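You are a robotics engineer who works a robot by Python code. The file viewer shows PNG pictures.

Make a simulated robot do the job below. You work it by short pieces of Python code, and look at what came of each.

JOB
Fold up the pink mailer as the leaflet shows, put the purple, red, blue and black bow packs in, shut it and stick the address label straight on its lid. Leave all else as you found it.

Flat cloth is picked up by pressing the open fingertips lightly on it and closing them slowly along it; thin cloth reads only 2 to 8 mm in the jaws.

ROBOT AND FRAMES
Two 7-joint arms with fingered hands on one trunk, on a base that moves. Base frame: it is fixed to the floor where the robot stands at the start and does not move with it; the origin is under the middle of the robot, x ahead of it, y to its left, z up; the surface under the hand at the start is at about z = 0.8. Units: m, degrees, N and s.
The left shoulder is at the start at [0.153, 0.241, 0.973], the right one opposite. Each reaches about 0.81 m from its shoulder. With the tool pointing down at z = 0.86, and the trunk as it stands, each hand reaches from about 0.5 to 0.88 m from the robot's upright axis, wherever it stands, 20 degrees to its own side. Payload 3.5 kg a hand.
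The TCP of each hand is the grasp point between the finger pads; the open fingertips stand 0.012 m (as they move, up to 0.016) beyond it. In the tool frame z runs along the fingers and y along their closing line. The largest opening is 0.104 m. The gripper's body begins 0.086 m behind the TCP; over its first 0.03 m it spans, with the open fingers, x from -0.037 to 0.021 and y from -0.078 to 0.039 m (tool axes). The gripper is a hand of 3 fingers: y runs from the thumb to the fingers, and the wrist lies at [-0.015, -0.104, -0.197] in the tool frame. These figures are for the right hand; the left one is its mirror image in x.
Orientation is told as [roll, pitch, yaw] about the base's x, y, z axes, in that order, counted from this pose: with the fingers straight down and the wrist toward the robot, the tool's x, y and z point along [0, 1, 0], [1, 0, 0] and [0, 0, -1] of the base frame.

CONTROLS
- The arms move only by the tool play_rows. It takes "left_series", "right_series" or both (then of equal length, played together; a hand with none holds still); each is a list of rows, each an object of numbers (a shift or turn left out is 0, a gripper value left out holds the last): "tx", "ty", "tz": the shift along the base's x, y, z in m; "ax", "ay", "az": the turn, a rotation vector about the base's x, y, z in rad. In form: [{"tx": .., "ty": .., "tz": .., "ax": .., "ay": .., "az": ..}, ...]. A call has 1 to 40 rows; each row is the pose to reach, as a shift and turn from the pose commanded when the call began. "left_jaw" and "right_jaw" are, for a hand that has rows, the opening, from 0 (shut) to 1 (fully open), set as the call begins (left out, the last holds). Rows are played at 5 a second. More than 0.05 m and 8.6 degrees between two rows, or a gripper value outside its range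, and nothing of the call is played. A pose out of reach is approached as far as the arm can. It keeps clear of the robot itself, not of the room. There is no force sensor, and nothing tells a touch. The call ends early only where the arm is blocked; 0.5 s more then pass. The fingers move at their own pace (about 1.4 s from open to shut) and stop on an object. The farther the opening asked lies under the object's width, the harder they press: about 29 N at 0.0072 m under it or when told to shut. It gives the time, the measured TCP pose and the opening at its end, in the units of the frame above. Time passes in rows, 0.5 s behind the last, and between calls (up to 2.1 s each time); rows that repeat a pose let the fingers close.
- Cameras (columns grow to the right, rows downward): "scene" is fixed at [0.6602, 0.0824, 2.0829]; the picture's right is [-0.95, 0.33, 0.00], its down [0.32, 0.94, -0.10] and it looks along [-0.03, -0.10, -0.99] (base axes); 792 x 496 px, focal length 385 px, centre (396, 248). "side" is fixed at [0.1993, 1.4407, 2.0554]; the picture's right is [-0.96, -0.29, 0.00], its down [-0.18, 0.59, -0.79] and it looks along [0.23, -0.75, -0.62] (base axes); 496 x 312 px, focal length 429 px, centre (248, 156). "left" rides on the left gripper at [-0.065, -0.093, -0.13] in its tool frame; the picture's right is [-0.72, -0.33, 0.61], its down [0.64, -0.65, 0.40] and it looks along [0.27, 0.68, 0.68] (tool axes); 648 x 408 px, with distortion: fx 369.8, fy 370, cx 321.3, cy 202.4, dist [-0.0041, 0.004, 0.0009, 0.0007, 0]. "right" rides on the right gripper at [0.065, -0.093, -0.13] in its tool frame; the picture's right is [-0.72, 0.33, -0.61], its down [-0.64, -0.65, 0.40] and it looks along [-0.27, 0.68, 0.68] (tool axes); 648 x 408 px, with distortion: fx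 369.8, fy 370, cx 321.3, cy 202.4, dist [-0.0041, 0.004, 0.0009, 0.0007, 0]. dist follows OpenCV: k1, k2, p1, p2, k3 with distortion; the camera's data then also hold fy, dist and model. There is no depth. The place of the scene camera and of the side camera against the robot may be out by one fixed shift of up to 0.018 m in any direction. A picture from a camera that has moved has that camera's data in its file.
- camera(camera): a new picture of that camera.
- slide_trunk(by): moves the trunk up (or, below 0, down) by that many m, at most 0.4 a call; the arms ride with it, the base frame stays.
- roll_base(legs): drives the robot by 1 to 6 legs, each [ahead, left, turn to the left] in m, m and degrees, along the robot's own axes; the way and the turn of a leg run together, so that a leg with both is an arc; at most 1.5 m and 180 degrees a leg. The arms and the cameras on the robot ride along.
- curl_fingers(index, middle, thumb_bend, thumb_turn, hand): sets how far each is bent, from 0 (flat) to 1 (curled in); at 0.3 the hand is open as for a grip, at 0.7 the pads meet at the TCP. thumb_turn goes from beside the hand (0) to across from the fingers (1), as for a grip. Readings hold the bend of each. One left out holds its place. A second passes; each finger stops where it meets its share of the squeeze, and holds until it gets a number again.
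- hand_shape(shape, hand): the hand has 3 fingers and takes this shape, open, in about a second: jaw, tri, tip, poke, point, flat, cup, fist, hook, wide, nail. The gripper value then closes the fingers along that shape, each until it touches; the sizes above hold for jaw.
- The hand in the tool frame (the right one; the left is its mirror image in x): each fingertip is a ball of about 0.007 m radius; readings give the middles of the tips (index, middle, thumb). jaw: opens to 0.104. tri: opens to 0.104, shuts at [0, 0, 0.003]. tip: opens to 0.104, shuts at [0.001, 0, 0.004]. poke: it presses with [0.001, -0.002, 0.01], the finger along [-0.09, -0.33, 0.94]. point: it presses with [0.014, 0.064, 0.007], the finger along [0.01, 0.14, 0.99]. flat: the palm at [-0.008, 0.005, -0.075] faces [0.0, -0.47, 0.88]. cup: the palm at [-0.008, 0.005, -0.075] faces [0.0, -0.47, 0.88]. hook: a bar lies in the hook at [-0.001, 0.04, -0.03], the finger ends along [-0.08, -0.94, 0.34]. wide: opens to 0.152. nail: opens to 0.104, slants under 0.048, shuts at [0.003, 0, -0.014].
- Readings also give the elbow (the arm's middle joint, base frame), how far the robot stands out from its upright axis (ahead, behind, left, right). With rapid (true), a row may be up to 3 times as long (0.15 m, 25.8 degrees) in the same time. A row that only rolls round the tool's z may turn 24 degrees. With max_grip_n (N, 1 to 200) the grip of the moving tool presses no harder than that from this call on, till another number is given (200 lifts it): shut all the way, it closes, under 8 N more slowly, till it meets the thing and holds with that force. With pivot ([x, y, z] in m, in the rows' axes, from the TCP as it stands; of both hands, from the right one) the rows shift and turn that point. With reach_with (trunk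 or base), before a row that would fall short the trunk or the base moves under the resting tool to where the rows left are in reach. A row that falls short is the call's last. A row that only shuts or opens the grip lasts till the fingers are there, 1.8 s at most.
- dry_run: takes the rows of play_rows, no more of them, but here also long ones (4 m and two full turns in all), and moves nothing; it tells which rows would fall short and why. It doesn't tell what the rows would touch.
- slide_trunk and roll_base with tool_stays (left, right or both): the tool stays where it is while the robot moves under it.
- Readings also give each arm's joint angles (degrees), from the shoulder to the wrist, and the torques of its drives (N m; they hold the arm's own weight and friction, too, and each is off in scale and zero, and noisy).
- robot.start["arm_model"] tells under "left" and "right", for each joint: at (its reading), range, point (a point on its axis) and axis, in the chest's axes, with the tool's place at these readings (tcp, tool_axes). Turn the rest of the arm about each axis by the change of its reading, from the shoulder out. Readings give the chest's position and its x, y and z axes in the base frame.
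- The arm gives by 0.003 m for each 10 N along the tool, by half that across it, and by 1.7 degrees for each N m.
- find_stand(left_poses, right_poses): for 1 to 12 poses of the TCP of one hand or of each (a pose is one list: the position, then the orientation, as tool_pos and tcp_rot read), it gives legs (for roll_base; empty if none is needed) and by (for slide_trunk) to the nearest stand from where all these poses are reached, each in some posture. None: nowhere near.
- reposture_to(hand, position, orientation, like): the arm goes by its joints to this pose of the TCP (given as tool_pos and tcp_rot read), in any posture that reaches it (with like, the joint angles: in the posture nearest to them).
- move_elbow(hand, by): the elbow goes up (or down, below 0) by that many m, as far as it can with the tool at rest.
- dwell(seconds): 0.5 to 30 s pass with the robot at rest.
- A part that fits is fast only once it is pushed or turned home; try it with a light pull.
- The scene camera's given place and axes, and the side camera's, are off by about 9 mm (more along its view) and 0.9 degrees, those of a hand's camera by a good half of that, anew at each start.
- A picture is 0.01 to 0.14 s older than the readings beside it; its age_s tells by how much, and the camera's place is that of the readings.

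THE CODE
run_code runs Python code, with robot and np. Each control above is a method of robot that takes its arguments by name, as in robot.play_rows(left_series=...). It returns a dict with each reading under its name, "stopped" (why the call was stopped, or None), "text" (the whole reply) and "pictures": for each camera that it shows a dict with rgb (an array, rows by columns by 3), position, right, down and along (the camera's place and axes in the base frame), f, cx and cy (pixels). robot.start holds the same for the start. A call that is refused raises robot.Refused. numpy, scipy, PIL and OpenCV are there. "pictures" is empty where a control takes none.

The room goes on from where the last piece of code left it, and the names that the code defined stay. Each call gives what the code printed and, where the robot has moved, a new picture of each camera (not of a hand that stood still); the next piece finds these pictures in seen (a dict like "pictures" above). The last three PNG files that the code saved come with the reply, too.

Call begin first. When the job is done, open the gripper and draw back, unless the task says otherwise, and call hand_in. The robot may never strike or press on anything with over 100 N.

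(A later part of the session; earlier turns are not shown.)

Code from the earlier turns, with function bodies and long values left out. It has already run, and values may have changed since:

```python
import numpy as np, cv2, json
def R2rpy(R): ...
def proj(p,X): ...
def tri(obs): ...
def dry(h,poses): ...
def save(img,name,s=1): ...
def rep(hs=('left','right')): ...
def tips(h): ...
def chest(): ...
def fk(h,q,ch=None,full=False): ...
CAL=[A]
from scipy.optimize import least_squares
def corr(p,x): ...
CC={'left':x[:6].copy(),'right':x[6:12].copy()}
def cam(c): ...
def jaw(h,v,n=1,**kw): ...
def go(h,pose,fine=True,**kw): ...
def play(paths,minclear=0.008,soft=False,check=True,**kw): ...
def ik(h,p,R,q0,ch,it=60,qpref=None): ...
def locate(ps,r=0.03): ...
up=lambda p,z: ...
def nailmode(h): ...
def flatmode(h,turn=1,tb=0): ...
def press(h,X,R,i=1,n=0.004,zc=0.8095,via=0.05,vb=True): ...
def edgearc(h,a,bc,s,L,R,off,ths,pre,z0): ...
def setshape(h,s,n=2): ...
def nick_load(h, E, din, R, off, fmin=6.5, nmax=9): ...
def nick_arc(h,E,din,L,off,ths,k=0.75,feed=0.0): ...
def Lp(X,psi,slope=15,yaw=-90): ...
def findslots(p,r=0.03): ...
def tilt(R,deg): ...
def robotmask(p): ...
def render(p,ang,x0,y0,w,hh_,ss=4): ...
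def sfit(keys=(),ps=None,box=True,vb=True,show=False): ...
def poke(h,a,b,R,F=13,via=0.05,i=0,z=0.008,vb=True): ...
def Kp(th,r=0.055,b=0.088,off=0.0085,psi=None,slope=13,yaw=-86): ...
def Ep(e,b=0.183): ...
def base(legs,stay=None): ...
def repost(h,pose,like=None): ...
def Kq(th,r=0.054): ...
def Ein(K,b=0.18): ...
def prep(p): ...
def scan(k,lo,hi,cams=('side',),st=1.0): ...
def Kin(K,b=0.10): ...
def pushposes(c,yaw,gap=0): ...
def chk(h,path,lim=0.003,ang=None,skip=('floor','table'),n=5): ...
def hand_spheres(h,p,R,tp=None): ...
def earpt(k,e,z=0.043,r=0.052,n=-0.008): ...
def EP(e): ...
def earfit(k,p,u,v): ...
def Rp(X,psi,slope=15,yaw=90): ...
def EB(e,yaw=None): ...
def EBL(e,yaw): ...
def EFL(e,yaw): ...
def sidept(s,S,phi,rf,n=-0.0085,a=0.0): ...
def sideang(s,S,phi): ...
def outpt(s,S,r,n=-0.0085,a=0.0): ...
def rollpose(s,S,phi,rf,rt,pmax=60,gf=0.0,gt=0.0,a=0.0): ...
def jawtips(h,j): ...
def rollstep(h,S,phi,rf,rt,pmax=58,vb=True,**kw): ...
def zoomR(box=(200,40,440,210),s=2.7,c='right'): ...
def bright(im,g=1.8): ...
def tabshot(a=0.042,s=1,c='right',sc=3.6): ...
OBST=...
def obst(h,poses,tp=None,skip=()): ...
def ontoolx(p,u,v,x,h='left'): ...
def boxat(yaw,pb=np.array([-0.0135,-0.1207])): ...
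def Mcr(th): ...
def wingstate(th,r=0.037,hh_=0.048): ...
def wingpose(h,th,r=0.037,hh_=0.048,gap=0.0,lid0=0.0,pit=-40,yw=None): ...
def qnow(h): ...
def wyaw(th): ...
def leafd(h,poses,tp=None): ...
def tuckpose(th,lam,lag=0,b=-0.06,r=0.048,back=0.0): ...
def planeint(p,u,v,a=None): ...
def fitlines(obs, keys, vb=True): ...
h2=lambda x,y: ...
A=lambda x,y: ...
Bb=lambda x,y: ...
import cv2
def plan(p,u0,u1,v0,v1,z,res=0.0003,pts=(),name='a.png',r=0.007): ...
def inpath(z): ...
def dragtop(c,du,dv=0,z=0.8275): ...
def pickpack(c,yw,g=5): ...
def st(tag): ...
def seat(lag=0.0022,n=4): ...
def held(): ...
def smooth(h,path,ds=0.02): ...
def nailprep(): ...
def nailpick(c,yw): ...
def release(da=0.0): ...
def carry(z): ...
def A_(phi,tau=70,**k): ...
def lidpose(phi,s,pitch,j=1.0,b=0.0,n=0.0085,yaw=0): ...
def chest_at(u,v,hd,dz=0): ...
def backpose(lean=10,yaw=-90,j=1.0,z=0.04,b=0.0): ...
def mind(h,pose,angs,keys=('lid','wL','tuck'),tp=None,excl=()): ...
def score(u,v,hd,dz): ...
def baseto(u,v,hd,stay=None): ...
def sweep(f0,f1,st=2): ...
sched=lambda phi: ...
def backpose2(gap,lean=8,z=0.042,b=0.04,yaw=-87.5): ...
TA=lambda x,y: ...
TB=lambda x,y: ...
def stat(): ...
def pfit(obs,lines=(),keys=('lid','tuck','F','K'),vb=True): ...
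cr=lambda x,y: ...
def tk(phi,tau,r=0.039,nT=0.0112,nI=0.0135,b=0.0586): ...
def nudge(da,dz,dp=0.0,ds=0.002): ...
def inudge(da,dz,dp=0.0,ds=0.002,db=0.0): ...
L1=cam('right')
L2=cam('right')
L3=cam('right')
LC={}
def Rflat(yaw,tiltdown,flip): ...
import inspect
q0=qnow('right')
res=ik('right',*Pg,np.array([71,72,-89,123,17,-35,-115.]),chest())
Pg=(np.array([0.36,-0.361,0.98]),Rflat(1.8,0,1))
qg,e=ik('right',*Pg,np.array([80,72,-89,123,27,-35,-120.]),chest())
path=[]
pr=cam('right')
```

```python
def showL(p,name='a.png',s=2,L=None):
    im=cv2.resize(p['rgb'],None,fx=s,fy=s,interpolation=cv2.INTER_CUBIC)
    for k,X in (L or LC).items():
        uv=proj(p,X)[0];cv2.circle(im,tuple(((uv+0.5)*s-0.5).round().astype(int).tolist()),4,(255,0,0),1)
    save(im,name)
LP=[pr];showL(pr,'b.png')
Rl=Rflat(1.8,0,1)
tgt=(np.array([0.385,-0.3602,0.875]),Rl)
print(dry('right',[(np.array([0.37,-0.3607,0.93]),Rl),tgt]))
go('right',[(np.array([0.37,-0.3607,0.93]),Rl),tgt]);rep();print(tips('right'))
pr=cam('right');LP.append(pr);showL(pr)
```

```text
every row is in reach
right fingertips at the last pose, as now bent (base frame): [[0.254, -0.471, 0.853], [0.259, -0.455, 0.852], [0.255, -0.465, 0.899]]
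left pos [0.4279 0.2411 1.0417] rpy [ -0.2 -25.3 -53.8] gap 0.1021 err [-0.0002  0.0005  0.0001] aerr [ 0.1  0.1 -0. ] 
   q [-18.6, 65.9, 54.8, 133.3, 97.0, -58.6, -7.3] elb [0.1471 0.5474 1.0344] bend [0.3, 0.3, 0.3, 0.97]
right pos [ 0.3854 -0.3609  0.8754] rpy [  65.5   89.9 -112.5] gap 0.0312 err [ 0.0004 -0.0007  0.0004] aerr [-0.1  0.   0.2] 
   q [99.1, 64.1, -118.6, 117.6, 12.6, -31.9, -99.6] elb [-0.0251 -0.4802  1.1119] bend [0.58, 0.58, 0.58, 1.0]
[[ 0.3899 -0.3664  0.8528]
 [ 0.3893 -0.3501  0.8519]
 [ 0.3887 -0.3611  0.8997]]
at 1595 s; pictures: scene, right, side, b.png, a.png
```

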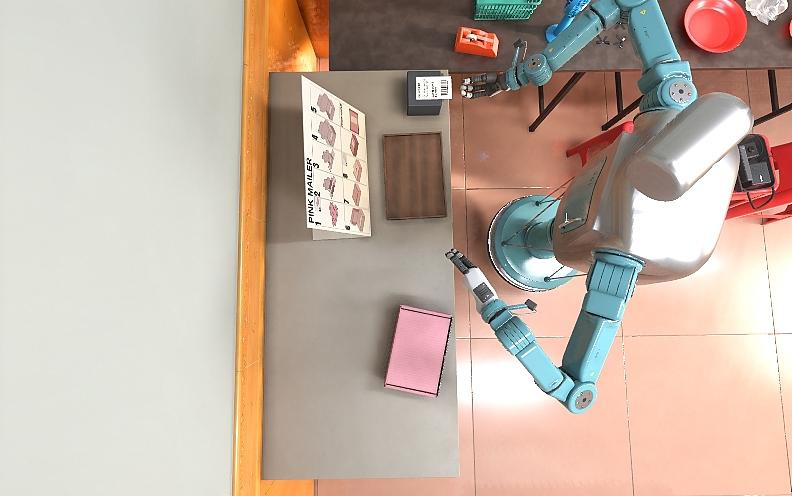

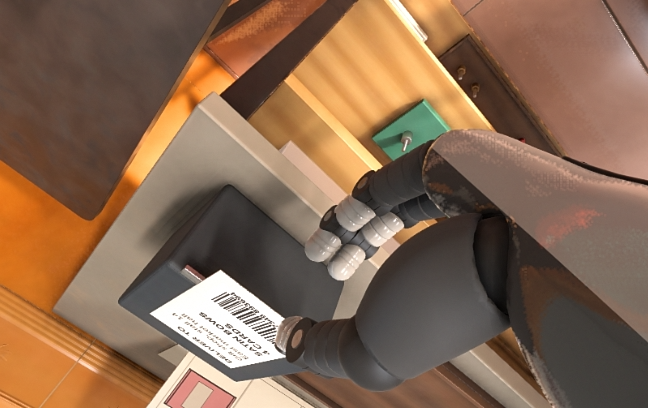

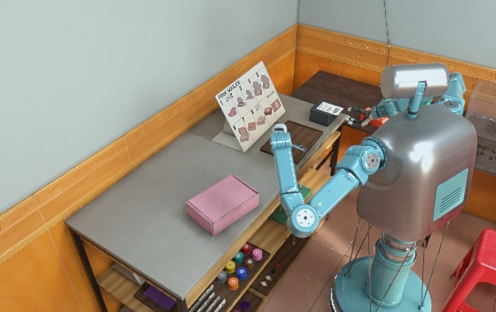

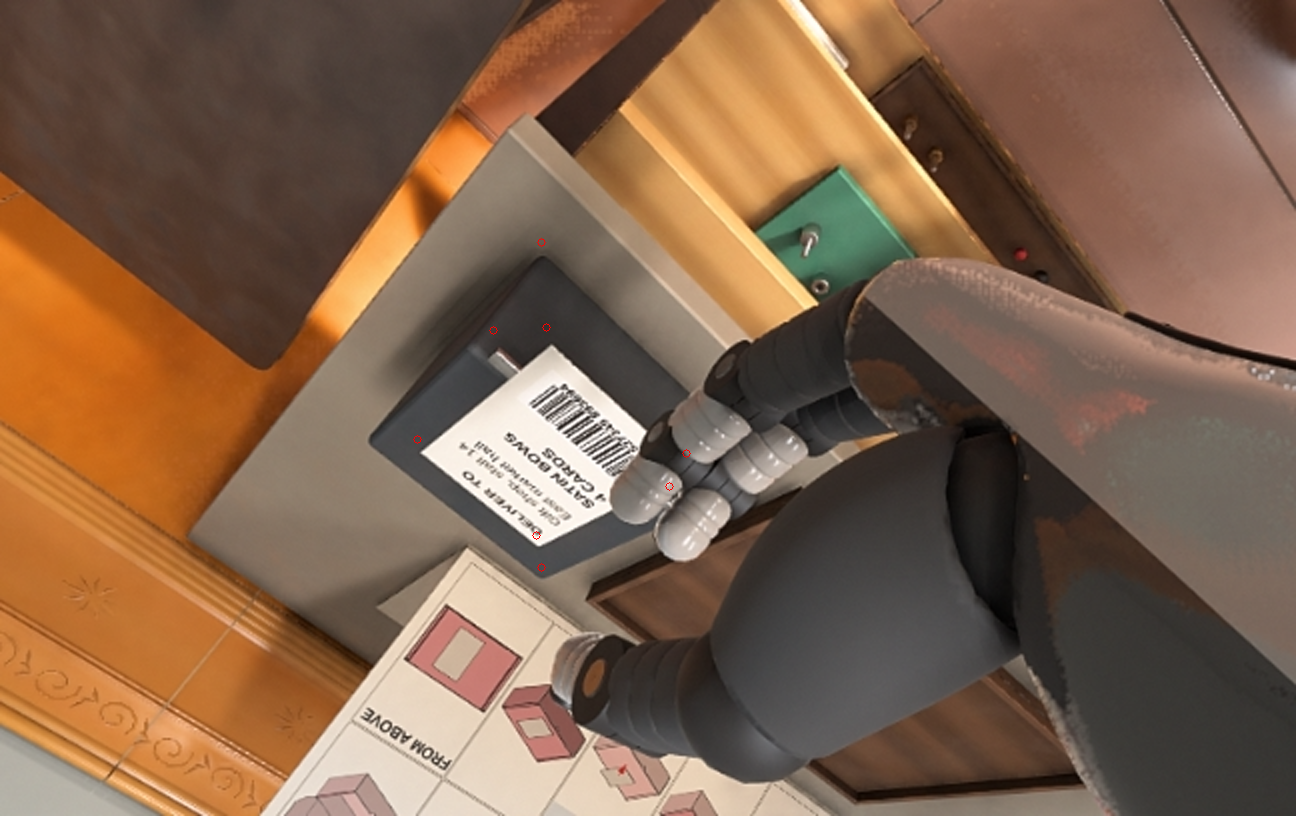

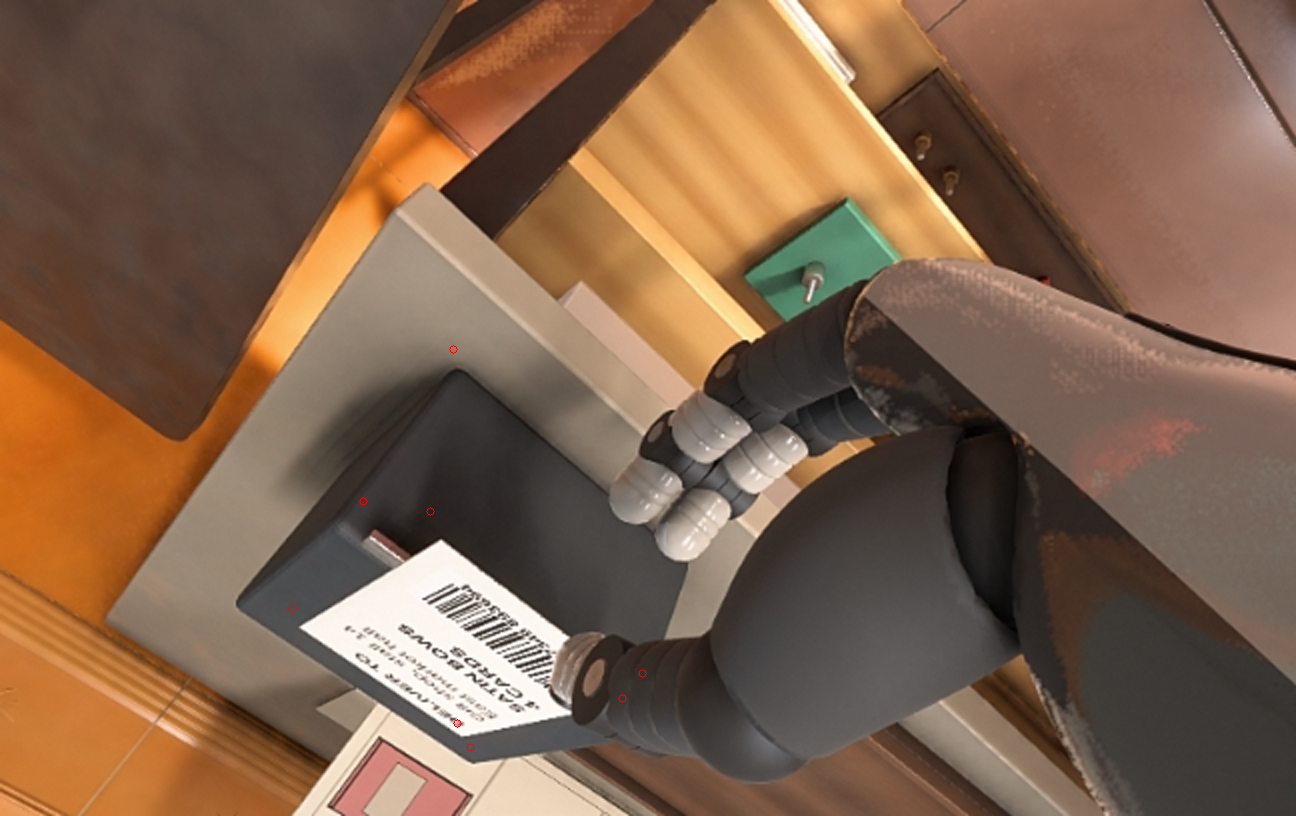

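```python
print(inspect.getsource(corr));print(CC, CAL if 'CAL' in globals() else None)
im=cv2.resize(pr['rgb'],None,fx=4,fy=4,interpolation=cv2.INTER_CUBIC)
for X in tips('right'):
    uv=proj(pr,X)[0];d=np.linalg.norm(X-pr['position']);
    cv2.circle(im,tuple(((uv+0.5)*4-0.5).round().astype(int).tolist()),int(0.007/d*370*4),(0,255,0),1)
save(im[800:1560,500:1700],'a.png')
for k,a,b in [('nr',(552.5,346),(442,540.5)),('fr',(421.5,453),(299.5,627)),('fl',(539,545.5),(463,735))]:
    X,e=tri([(LP[0],*h2(*a)),(LP[1],*h2(*b))]);print(k,X,e,X-LC[k])
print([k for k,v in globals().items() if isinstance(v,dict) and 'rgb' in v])
```

```text
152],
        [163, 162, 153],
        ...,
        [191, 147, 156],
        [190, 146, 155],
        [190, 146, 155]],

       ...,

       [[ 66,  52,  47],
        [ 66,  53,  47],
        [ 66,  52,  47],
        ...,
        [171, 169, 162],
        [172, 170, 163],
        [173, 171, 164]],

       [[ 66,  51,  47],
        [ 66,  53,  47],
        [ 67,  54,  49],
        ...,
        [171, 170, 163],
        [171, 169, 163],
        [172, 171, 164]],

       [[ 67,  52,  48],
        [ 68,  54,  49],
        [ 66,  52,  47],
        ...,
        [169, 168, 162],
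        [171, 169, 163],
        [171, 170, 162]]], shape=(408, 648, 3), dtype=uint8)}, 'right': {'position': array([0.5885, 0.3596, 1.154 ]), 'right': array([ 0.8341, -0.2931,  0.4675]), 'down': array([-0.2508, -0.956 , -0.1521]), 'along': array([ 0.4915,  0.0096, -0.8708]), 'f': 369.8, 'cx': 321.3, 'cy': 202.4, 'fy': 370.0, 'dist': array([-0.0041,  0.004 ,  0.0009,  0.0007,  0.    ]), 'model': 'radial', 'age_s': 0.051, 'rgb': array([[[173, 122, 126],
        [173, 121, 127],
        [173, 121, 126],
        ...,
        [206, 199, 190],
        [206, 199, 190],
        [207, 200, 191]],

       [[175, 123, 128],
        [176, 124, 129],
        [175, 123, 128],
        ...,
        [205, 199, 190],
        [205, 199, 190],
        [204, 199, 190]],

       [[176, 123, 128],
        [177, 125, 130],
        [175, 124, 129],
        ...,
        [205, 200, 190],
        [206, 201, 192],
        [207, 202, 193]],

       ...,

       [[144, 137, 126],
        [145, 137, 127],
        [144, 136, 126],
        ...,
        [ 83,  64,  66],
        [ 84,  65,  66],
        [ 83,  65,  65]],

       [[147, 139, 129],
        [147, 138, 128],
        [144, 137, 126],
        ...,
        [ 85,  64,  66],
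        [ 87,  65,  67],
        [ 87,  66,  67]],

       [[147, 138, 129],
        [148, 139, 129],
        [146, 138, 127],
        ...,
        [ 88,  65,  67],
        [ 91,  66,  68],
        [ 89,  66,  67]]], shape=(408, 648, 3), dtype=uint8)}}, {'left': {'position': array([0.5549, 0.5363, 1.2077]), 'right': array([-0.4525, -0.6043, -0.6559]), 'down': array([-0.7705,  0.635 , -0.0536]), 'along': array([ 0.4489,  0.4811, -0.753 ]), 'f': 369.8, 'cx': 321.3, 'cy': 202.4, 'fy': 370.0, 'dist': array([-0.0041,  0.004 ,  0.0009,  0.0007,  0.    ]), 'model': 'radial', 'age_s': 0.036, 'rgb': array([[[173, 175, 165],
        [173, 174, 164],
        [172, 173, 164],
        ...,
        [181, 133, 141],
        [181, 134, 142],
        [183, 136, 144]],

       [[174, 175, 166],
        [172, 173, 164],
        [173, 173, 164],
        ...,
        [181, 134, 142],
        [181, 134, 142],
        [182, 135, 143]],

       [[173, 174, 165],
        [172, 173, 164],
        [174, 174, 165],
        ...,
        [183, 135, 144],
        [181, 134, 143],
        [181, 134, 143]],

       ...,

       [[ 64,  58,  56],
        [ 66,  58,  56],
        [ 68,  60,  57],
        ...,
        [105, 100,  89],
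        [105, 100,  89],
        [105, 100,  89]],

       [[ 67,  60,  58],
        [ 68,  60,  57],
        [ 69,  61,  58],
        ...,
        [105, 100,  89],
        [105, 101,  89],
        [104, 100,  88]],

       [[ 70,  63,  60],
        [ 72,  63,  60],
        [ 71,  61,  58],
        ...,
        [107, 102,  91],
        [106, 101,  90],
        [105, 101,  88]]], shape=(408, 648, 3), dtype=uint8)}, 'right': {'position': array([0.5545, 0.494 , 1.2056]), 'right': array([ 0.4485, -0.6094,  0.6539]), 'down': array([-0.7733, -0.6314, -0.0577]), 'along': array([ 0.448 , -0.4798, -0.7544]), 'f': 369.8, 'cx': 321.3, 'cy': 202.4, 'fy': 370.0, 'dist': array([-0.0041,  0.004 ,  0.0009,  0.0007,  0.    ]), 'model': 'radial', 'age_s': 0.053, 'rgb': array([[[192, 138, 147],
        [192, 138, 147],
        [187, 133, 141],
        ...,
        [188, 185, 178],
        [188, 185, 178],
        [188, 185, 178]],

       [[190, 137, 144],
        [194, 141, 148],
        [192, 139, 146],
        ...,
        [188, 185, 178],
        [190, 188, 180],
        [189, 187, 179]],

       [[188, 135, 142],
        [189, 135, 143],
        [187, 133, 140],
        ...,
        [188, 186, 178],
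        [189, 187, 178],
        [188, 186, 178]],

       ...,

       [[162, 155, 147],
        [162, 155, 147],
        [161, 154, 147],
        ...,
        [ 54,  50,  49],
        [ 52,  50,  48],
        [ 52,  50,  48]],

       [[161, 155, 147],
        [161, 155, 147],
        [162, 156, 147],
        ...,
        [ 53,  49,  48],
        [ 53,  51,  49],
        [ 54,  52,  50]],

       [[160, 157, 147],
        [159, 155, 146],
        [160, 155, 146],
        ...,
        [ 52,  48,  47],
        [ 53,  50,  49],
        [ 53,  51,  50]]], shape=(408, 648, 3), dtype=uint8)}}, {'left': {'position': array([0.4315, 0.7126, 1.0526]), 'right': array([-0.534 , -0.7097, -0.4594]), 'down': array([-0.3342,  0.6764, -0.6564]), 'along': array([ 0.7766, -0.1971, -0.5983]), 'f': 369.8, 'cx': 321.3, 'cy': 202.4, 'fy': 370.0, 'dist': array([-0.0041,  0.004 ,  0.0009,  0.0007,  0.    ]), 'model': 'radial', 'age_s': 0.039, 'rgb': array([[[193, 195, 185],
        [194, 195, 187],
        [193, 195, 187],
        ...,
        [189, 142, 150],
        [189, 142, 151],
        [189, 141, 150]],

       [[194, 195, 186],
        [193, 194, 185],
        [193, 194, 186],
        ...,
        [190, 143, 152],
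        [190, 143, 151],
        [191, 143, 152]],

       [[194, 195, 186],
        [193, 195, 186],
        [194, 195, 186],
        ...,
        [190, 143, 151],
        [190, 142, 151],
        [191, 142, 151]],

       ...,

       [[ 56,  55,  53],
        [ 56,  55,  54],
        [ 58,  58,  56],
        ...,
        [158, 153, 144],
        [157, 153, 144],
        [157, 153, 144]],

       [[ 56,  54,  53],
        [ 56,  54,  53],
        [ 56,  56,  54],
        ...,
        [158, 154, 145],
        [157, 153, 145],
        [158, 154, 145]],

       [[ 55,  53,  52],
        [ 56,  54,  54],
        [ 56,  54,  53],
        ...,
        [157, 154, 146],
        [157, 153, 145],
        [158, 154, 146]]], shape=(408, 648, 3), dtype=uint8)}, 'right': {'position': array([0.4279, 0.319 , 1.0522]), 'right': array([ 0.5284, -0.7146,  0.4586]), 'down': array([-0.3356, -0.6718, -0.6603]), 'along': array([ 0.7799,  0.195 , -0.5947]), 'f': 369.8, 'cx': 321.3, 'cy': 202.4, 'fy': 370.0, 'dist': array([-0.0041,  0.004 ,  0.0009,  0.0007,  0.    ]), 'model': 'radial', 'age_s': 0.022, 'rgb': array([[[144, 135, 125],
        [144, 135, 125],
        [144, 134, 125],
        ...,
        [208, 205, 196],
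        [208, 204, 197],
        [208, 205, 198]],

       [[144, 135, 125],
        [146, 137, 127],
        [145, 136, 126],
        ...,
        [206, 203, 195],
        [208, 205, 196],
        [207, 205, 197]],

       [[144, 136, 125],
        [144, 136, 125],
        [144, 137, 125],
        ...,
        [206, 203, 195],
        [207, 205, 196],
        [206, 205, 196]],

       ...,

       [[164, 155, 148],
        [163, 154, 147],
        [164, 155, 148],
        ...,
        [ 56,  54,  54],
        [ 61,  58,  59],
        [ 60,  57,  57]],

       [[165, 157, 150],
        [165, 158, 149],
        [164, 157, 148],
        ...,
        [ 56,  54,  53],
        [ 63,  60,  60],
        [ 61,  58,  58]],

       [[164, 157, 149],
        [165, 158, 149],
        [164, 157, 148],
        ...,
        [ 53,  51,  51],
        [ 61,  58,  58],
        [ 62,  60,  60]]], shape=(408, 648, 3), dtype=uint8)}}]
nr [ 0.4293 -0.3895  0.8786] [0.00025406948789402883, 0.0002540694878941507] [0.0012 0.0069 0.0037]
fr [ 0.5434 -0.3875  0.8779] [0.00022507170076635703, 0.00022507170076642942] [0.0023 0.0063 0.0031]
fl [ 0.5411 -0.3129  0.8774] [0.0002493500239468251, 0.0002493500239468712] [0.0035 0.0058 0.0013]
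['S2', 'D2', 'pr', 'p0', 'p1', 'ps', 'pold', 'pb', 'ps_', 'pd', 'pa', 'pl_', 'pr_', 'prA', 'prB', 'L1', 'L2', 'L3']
at 1595 s; pictures: a.png
```

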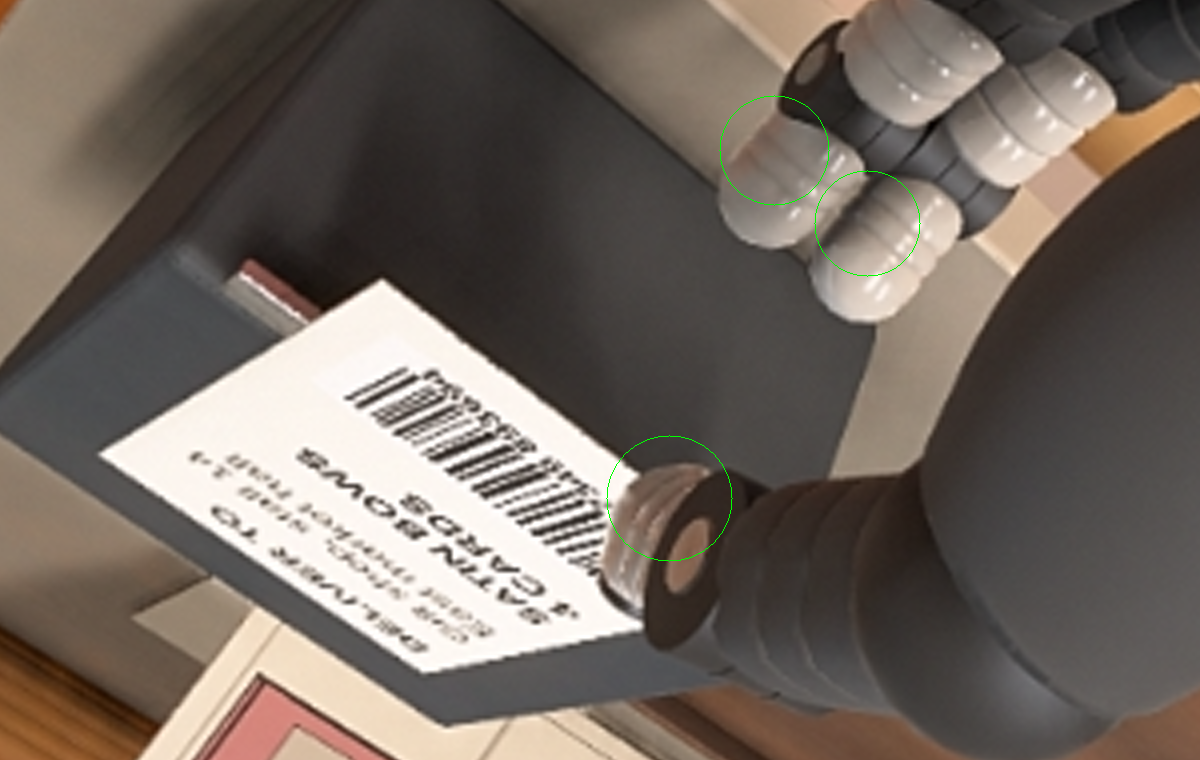

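```python
print({k:np.round(v,4) for k,v in CC.items()})
for n,p in zip('abc',[L1,L2,L3]): print(p['position'],p['along']);showL(p,n+'.png')
```

```text
{'left': array([ 0.0048, -0.0031,  0.0054, -0.0084, -0.0029, -0.0019]), 'right': array([-0.0015, -0.0014, -0.0007,  0.0061,  0.008 ,  0.0014]), 'scene': array([-0.005 ,  0.0003,  0.0172, -0.0025, -0.0003, -0.0195]), 'side': array([ 0.0023,  0.001 ,  0.0117, -0.    , -0.0018,  0.0032])}
[ 0.4687 -0.2588  1.071 ] [ 0.8152 -0.2719 -0.5114]
[ 0.3211 -0.3646  1.0983] [ 0.8158 -0.268  -0.5124]
[ 0.2548 -0.3337  1.0155] [ 0.9355 -0.2659 -0.2323]
at 1595 s; pictures: a.png, b.png, c.png
```

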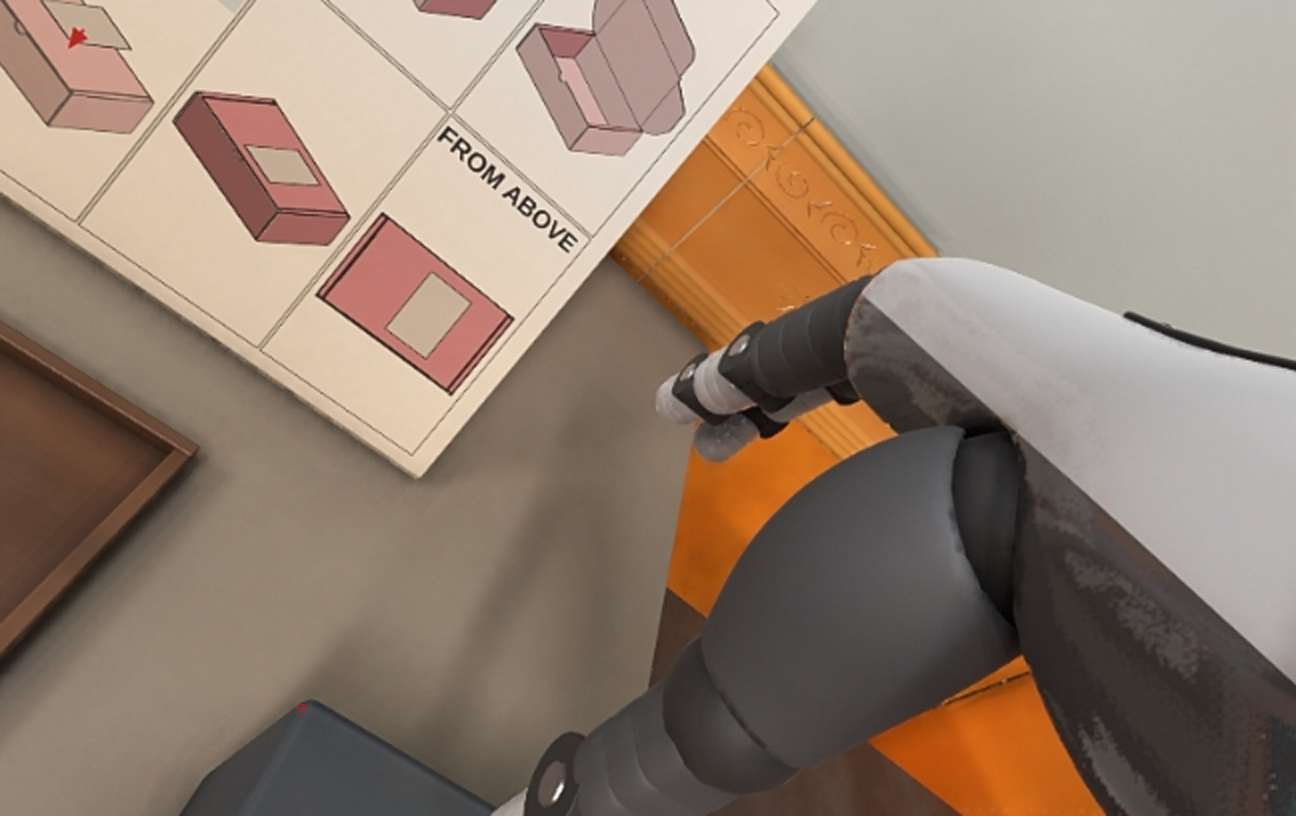

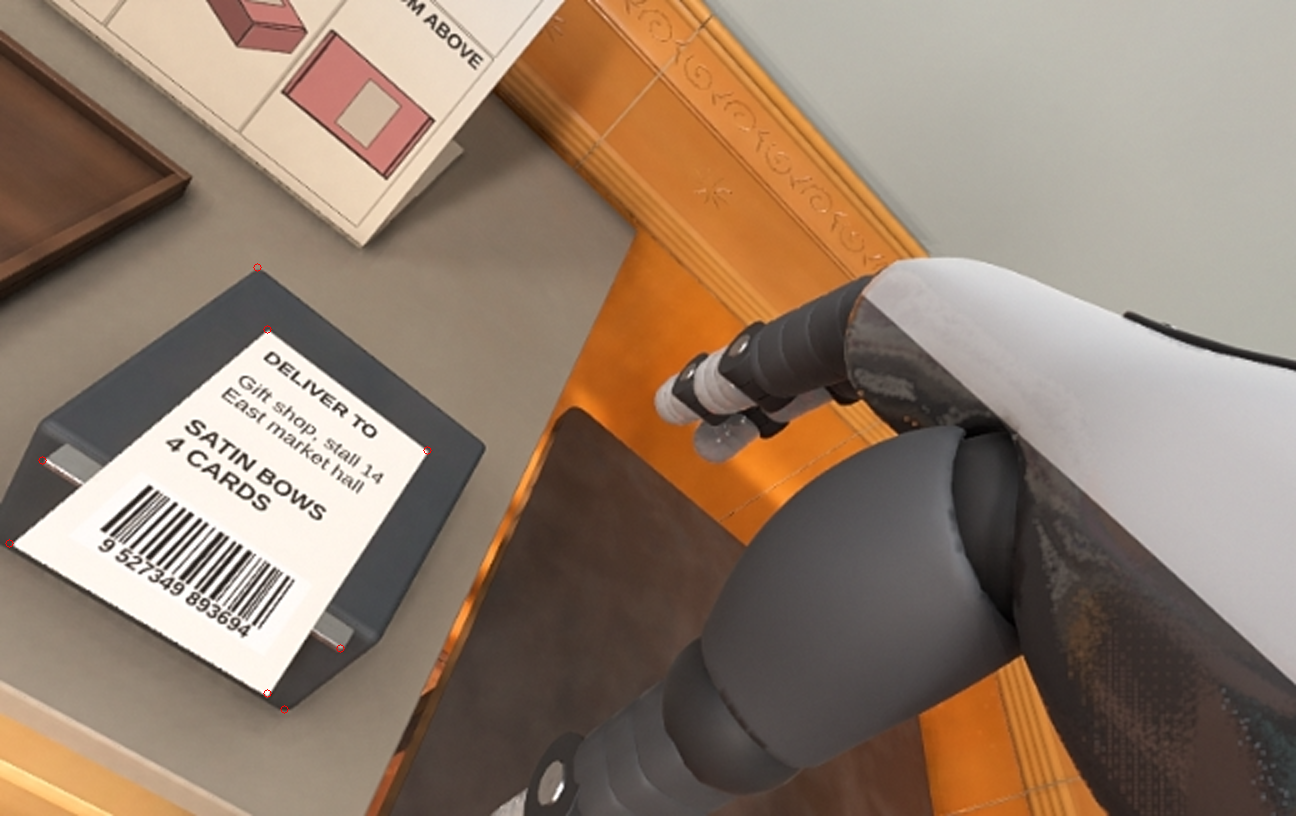

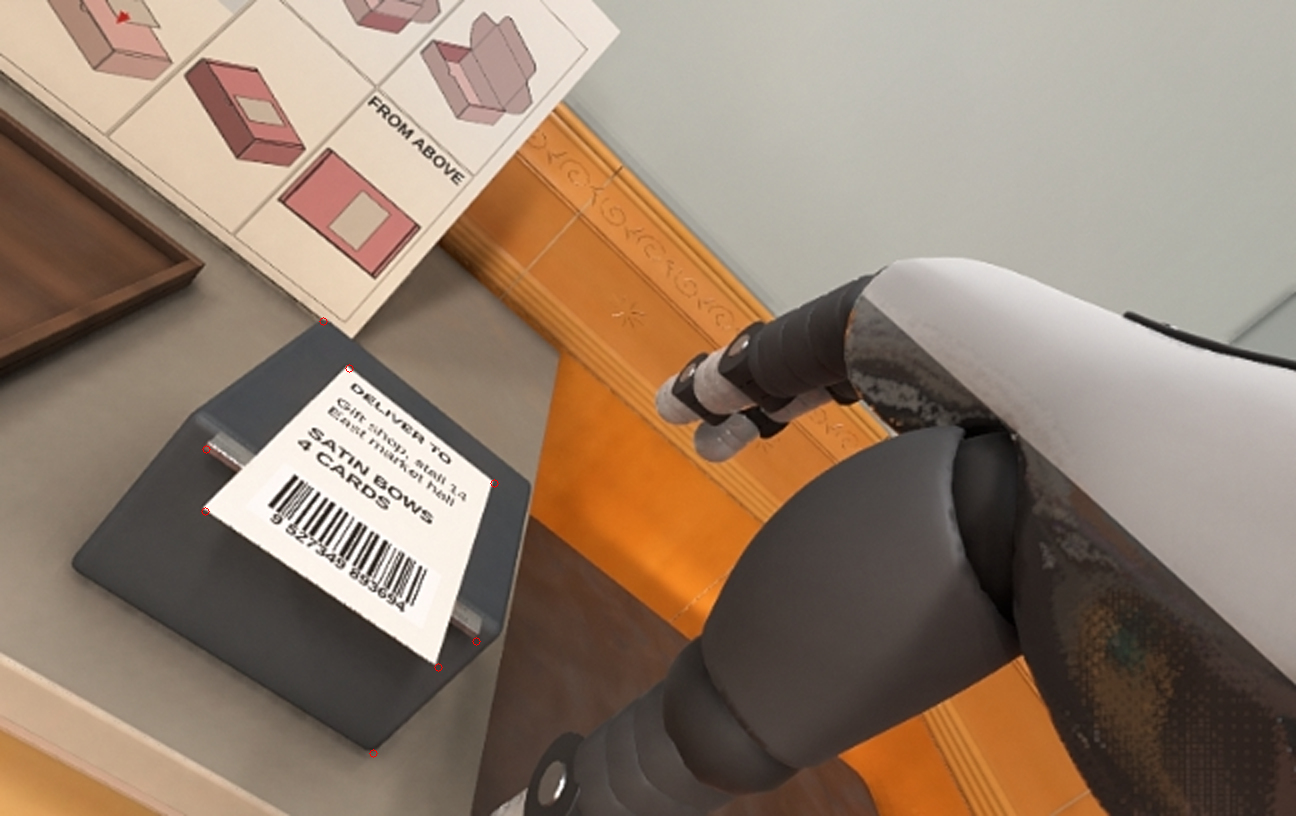

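```python
VW={'L1':L1,'L2':L2,'L3':L3,'P0':LP[0],'P1':LP[1]}
OB={'fl':{'L2':(267,330),'L3':(348,367),'P0':(539,545.5),'P1':(463,735)},
'fr':{'L2':(427,451),'L3':(492,482),'P0':(421.5,453),'P1':(299.5,627)},
'nr':{'L2':(267,694),'L3':(437,664),'P0':(552.5,346),'P1':(442,540.5)},
'nl':{'L2':(11,543),'L3':(204,510)},
'tbr':{'L2':(638,230),'L3':(560,353),'P0':(189,537),'P1':(107,621)},
'lfc':{'L1':(417,477),'L2':(362,246),'P0':(470,547)},
'ptl':{'L1':(432,272),'L2':(369,80),'L3':(362,190),'P0':(456,683)},
'ptr':{'L1':(471,303),'L2':(402,108),'L3':(389,215),'P0':(436,663),'P1':(365,800)},
'pbr':{'L1':(425,359),'L2':(368,149),'L3':(355,251),'P0':(468,625),'P1':(399,765)},
'pbl':{'L1':(386,328),'L2':(336,121),'L3':(328,226),'P0':(489,644),'P1':(424,782)},
'blk':{'L2':(284,711),'L3':(374,750),'P0':(542,256),'P1':(457,368)}}
ks=list(OB)
X0=np.array([tri([(VW[v],*h2(*uv)) for v,uv in OB[k].items()])[0] for k in ks])
def fba(x):
    Q={v:corr(p,x[:6]) for v,p in VW.items()};X=x[6:].reshape(-1,3);r=[]
    for i,k in enumerate(ks):
        for v,uv in OB[k].items(): r+=list(proj(Q[v],X[i])[0]-np.array(h2(*uv)))
    tot=x[:6]+CC['right']
    return np.r_[r,tot[:3]/0.005*0.7,tot[3:]/0.008*0.7]
x0=np.r_[np.zeros(6),X0.ravel()]
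print('rms0',np.sqrt(np.mean(fba(x0)[:-6]**2)))
s=least_squares(fba,x0,x_scale=0.001);print('rms',np.sqrt(np.mean(s.fun[:-6]**2)),'d',s.x[:6].round(4),'tot',(s.x[:6]+CC['right']).round(4))
print('sd',np.sqrt(np.diag(np.linalg.inv(s.jac.T@s.jac)))[:6].round(4)*0.7)
XB=dict(zip(ks,s.x[6:].reshape(-1,3)))
for k in ks: print(k,XB[k].round(4))
dC=s.x[:6];q_=corr(pr,dC)
im=cv2.resize(pr['rgb'],None,fx=4,fy=4,interpolation=cv2.INTER_CUBIC)
for X in tips('right'):
    uv=proj(q_,X)[0];d=np.linalg.norm(X-q_['position']);
    cv2.circle(im,tuple(((uv+0.5)*4-0.5).round().astype(int).tolist()),int(0.007/d*370*4),(0,255,0),1)
save(im[800:1560,500:1700],'a.png')
```

```text
rms0 1.8502197839578174
rms 0.689728699618263 d [ 0.0009 -0.0046 -0.0039 -0.0049 -0.0017  0.0048] tot [-0.0006 -0.006  -0.0046  0.0011  0.0064  0.0063]
sd [0.0006 0.0005 0.0013 0.0013 0.0008 0.0023]
fl [ 0.5398 -0.3151  0.8773]
fr [ 0.5407 -0.3907  0.8775]
nr [ 0.427  -0.3926  0.8777]
nl [ 0.4263 -0.3171  0.8764]
tbr [ 1.0508 -0.4489  0.7987]
lfc [ 0.7165 -0.2955  0.8037]
ptl [ 0.7509 -0.2397  0.8759]
ptr [ 0.7598 -0.2607  0.8708]
pbr [ 0.7342 -0.2623  0.8481]
pbl [ 0.7335 -0.2408  0.849 ]
blk [ 0.4602 -0.4124  0.8051]
at 1595 s; pictures: a.png
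```

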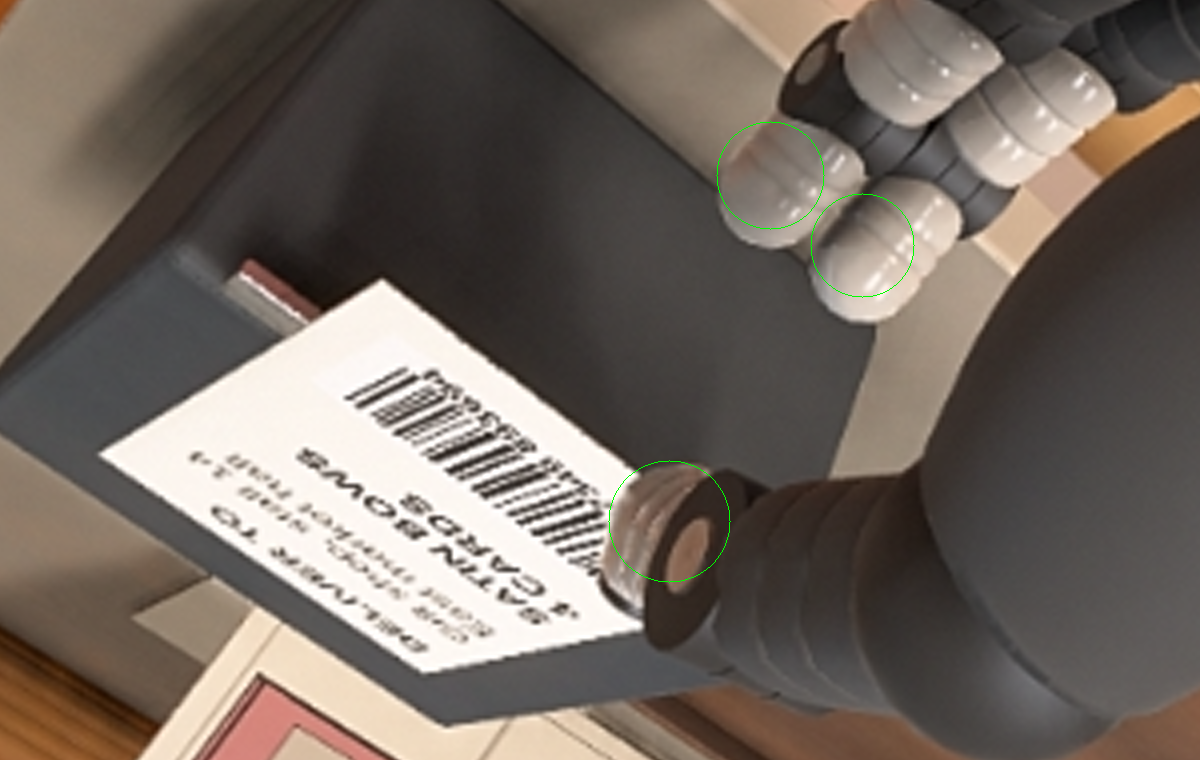

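```python
CC['right']=CC['right']+dC
LC={k:XB[k] for k in ('fl','fr','nr','nl')}
Rl=Rflat(0.9,0,1)
go('right',(np.array([0.40,-0.3565,0.877]),Rl),right_jaw=0.2)
jaw('right',0.2,n=2)
print(tips('right'))
smooth('right',[(np.array([0.4335,-0.356,0.877]),Rl)],ds=0.01)
rep();print(tips('right'))
pr=cam('right');showL(pr)
```

```text
[[ 0.4033 -0.361   0.8593]
 [ 0.4029 -0.3436  0.8596]
 [ 0.4027 -0.3542  0.8939]]
left pos [0.4281 0.2411 1.0415] rpy [ -0.2 -25.3 -53.8] gap 0.1021 err [ 0.0001  0.0004 -0.0001] aerr [ 0.1  0.1 -0. ] 
   q [-18.6, 65.8, 54.7, 133.3, 97.0, -58.6, -7.3] elb [0.1471 0.5492 1.0337] bend [0.3, 0.3, 0.3, 0.97]
right pos [ 0.4349 -0.3548  0.8769] rpy [  26.6   89.9 -152.4] gap 0.0203 err [ 0.0014  0.0012 -0.0001] aerr [-0.   0.1  0.1] 
   q [99.3, 55.0, -117.1, 109.1, 17.1, -32.1, -98.9] elb [ 0.0228 -0.4686  1.1122] bend [0.62, 0.62, 0.63, 1.0]
[[ 0.439  -0.3607  0.86  ]
 [ 0.4386 -0.3433  0.8603]
 [ 0.4383 -0.354   0.8946]]
at 1599 s; pictures: scene, right, side, a.png
```

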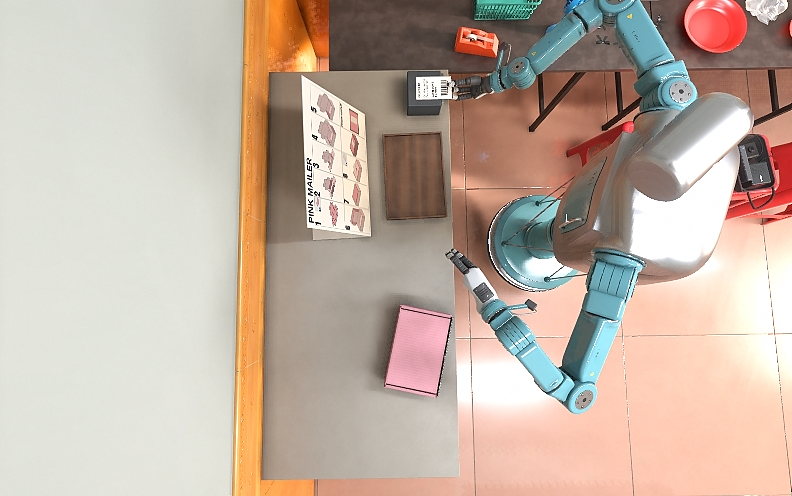

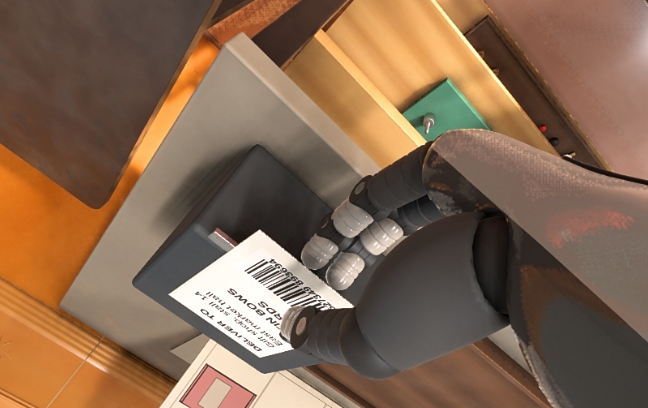

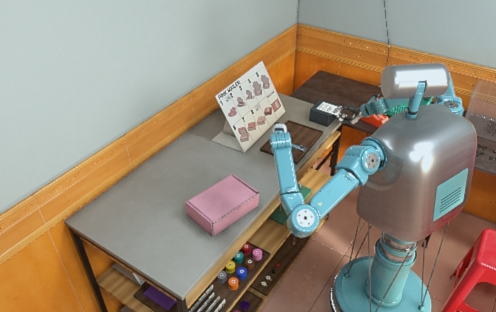

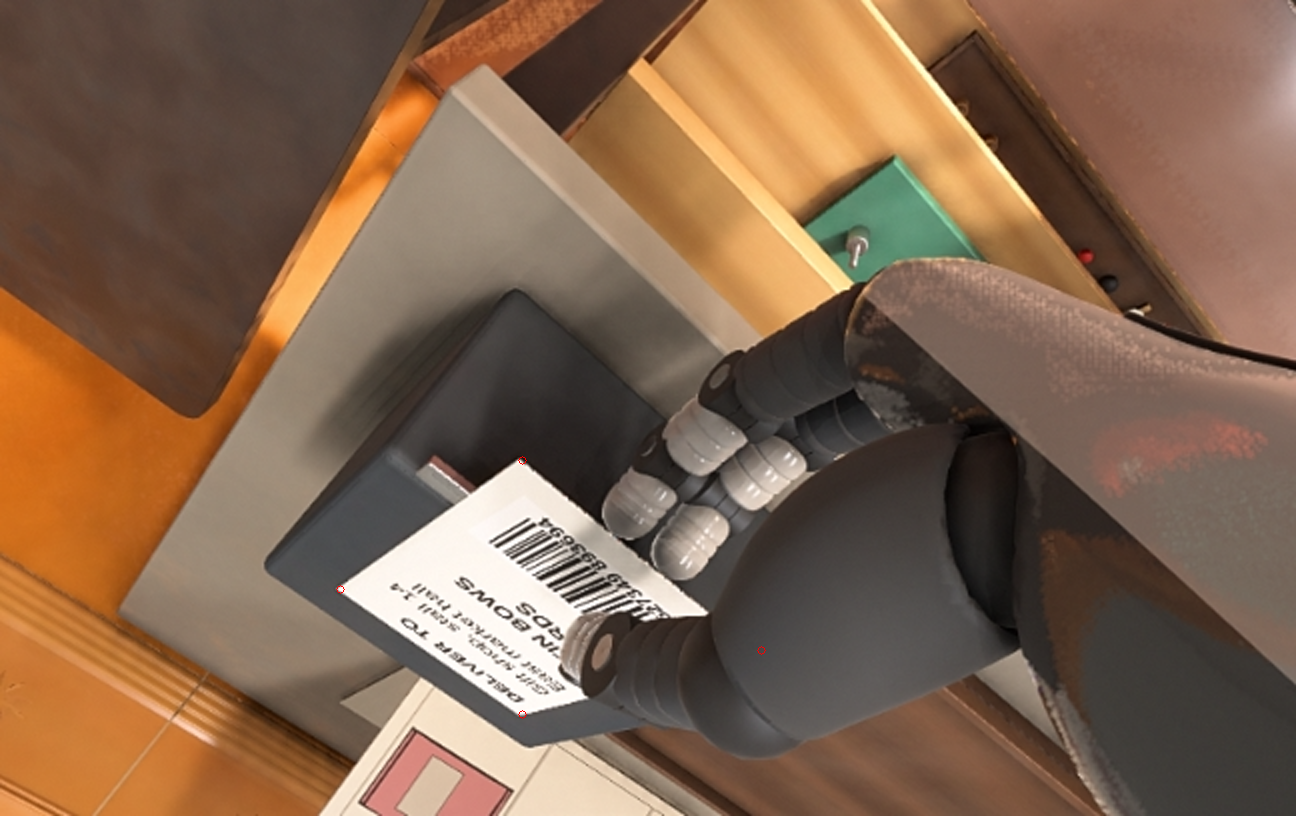

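```python
jaw('right',0.06,n=3);print(tips('right'))
pa=cam('right');showL(pa,'b.png')
jaw('right',0.0,n=5,max_grip_n=14);rep();print(tips('right'))
pr=cam('right');showL(pr)
```

```text
[[ 0.4385 -0.3613  0.8668]
 [ 0.4387 -0.3441  0.8671]
 [ 0.4372 -0.3556  0.8889]]
left pos [0.428  0.241  1.0415] rpy [ -0.2 -25.3 -53.8] gap 0.1021 err [-0.      0.0004 -0.0001] aerr [ 0.1  0.1 -0. ] 
   q [-18.6, 65.8, 54.7, 133.3, 97.0, -58.6, -7.3] elb [0.1471 0.5492 1.0337] bend [0.3, 0.3, 0.3, 0.97]
right pos [ 0.4355 -0.355   0.8766] rpy [  27.3   89.8 -151.6] gap 0.0 err [ 0.002   0.001  -0.0004] aerr [-0.1  0.2  0.2] 
   q [99.3, 54.9, -117.1, 108.9, 17.2, -32.1, -98.9] elb [ 0.0228 -0.468   1.1123] bend [0.71, 0.71, 0.71, 1.0]
[[ 0.4394 -0.3607  0.8715]
 [ 0.4383 -0.3431  0.8716]
 [ 0.4379 -0.3548  0.881 ]]
at 1602 s; pictures: scene, right, side, b.png, a.png
```

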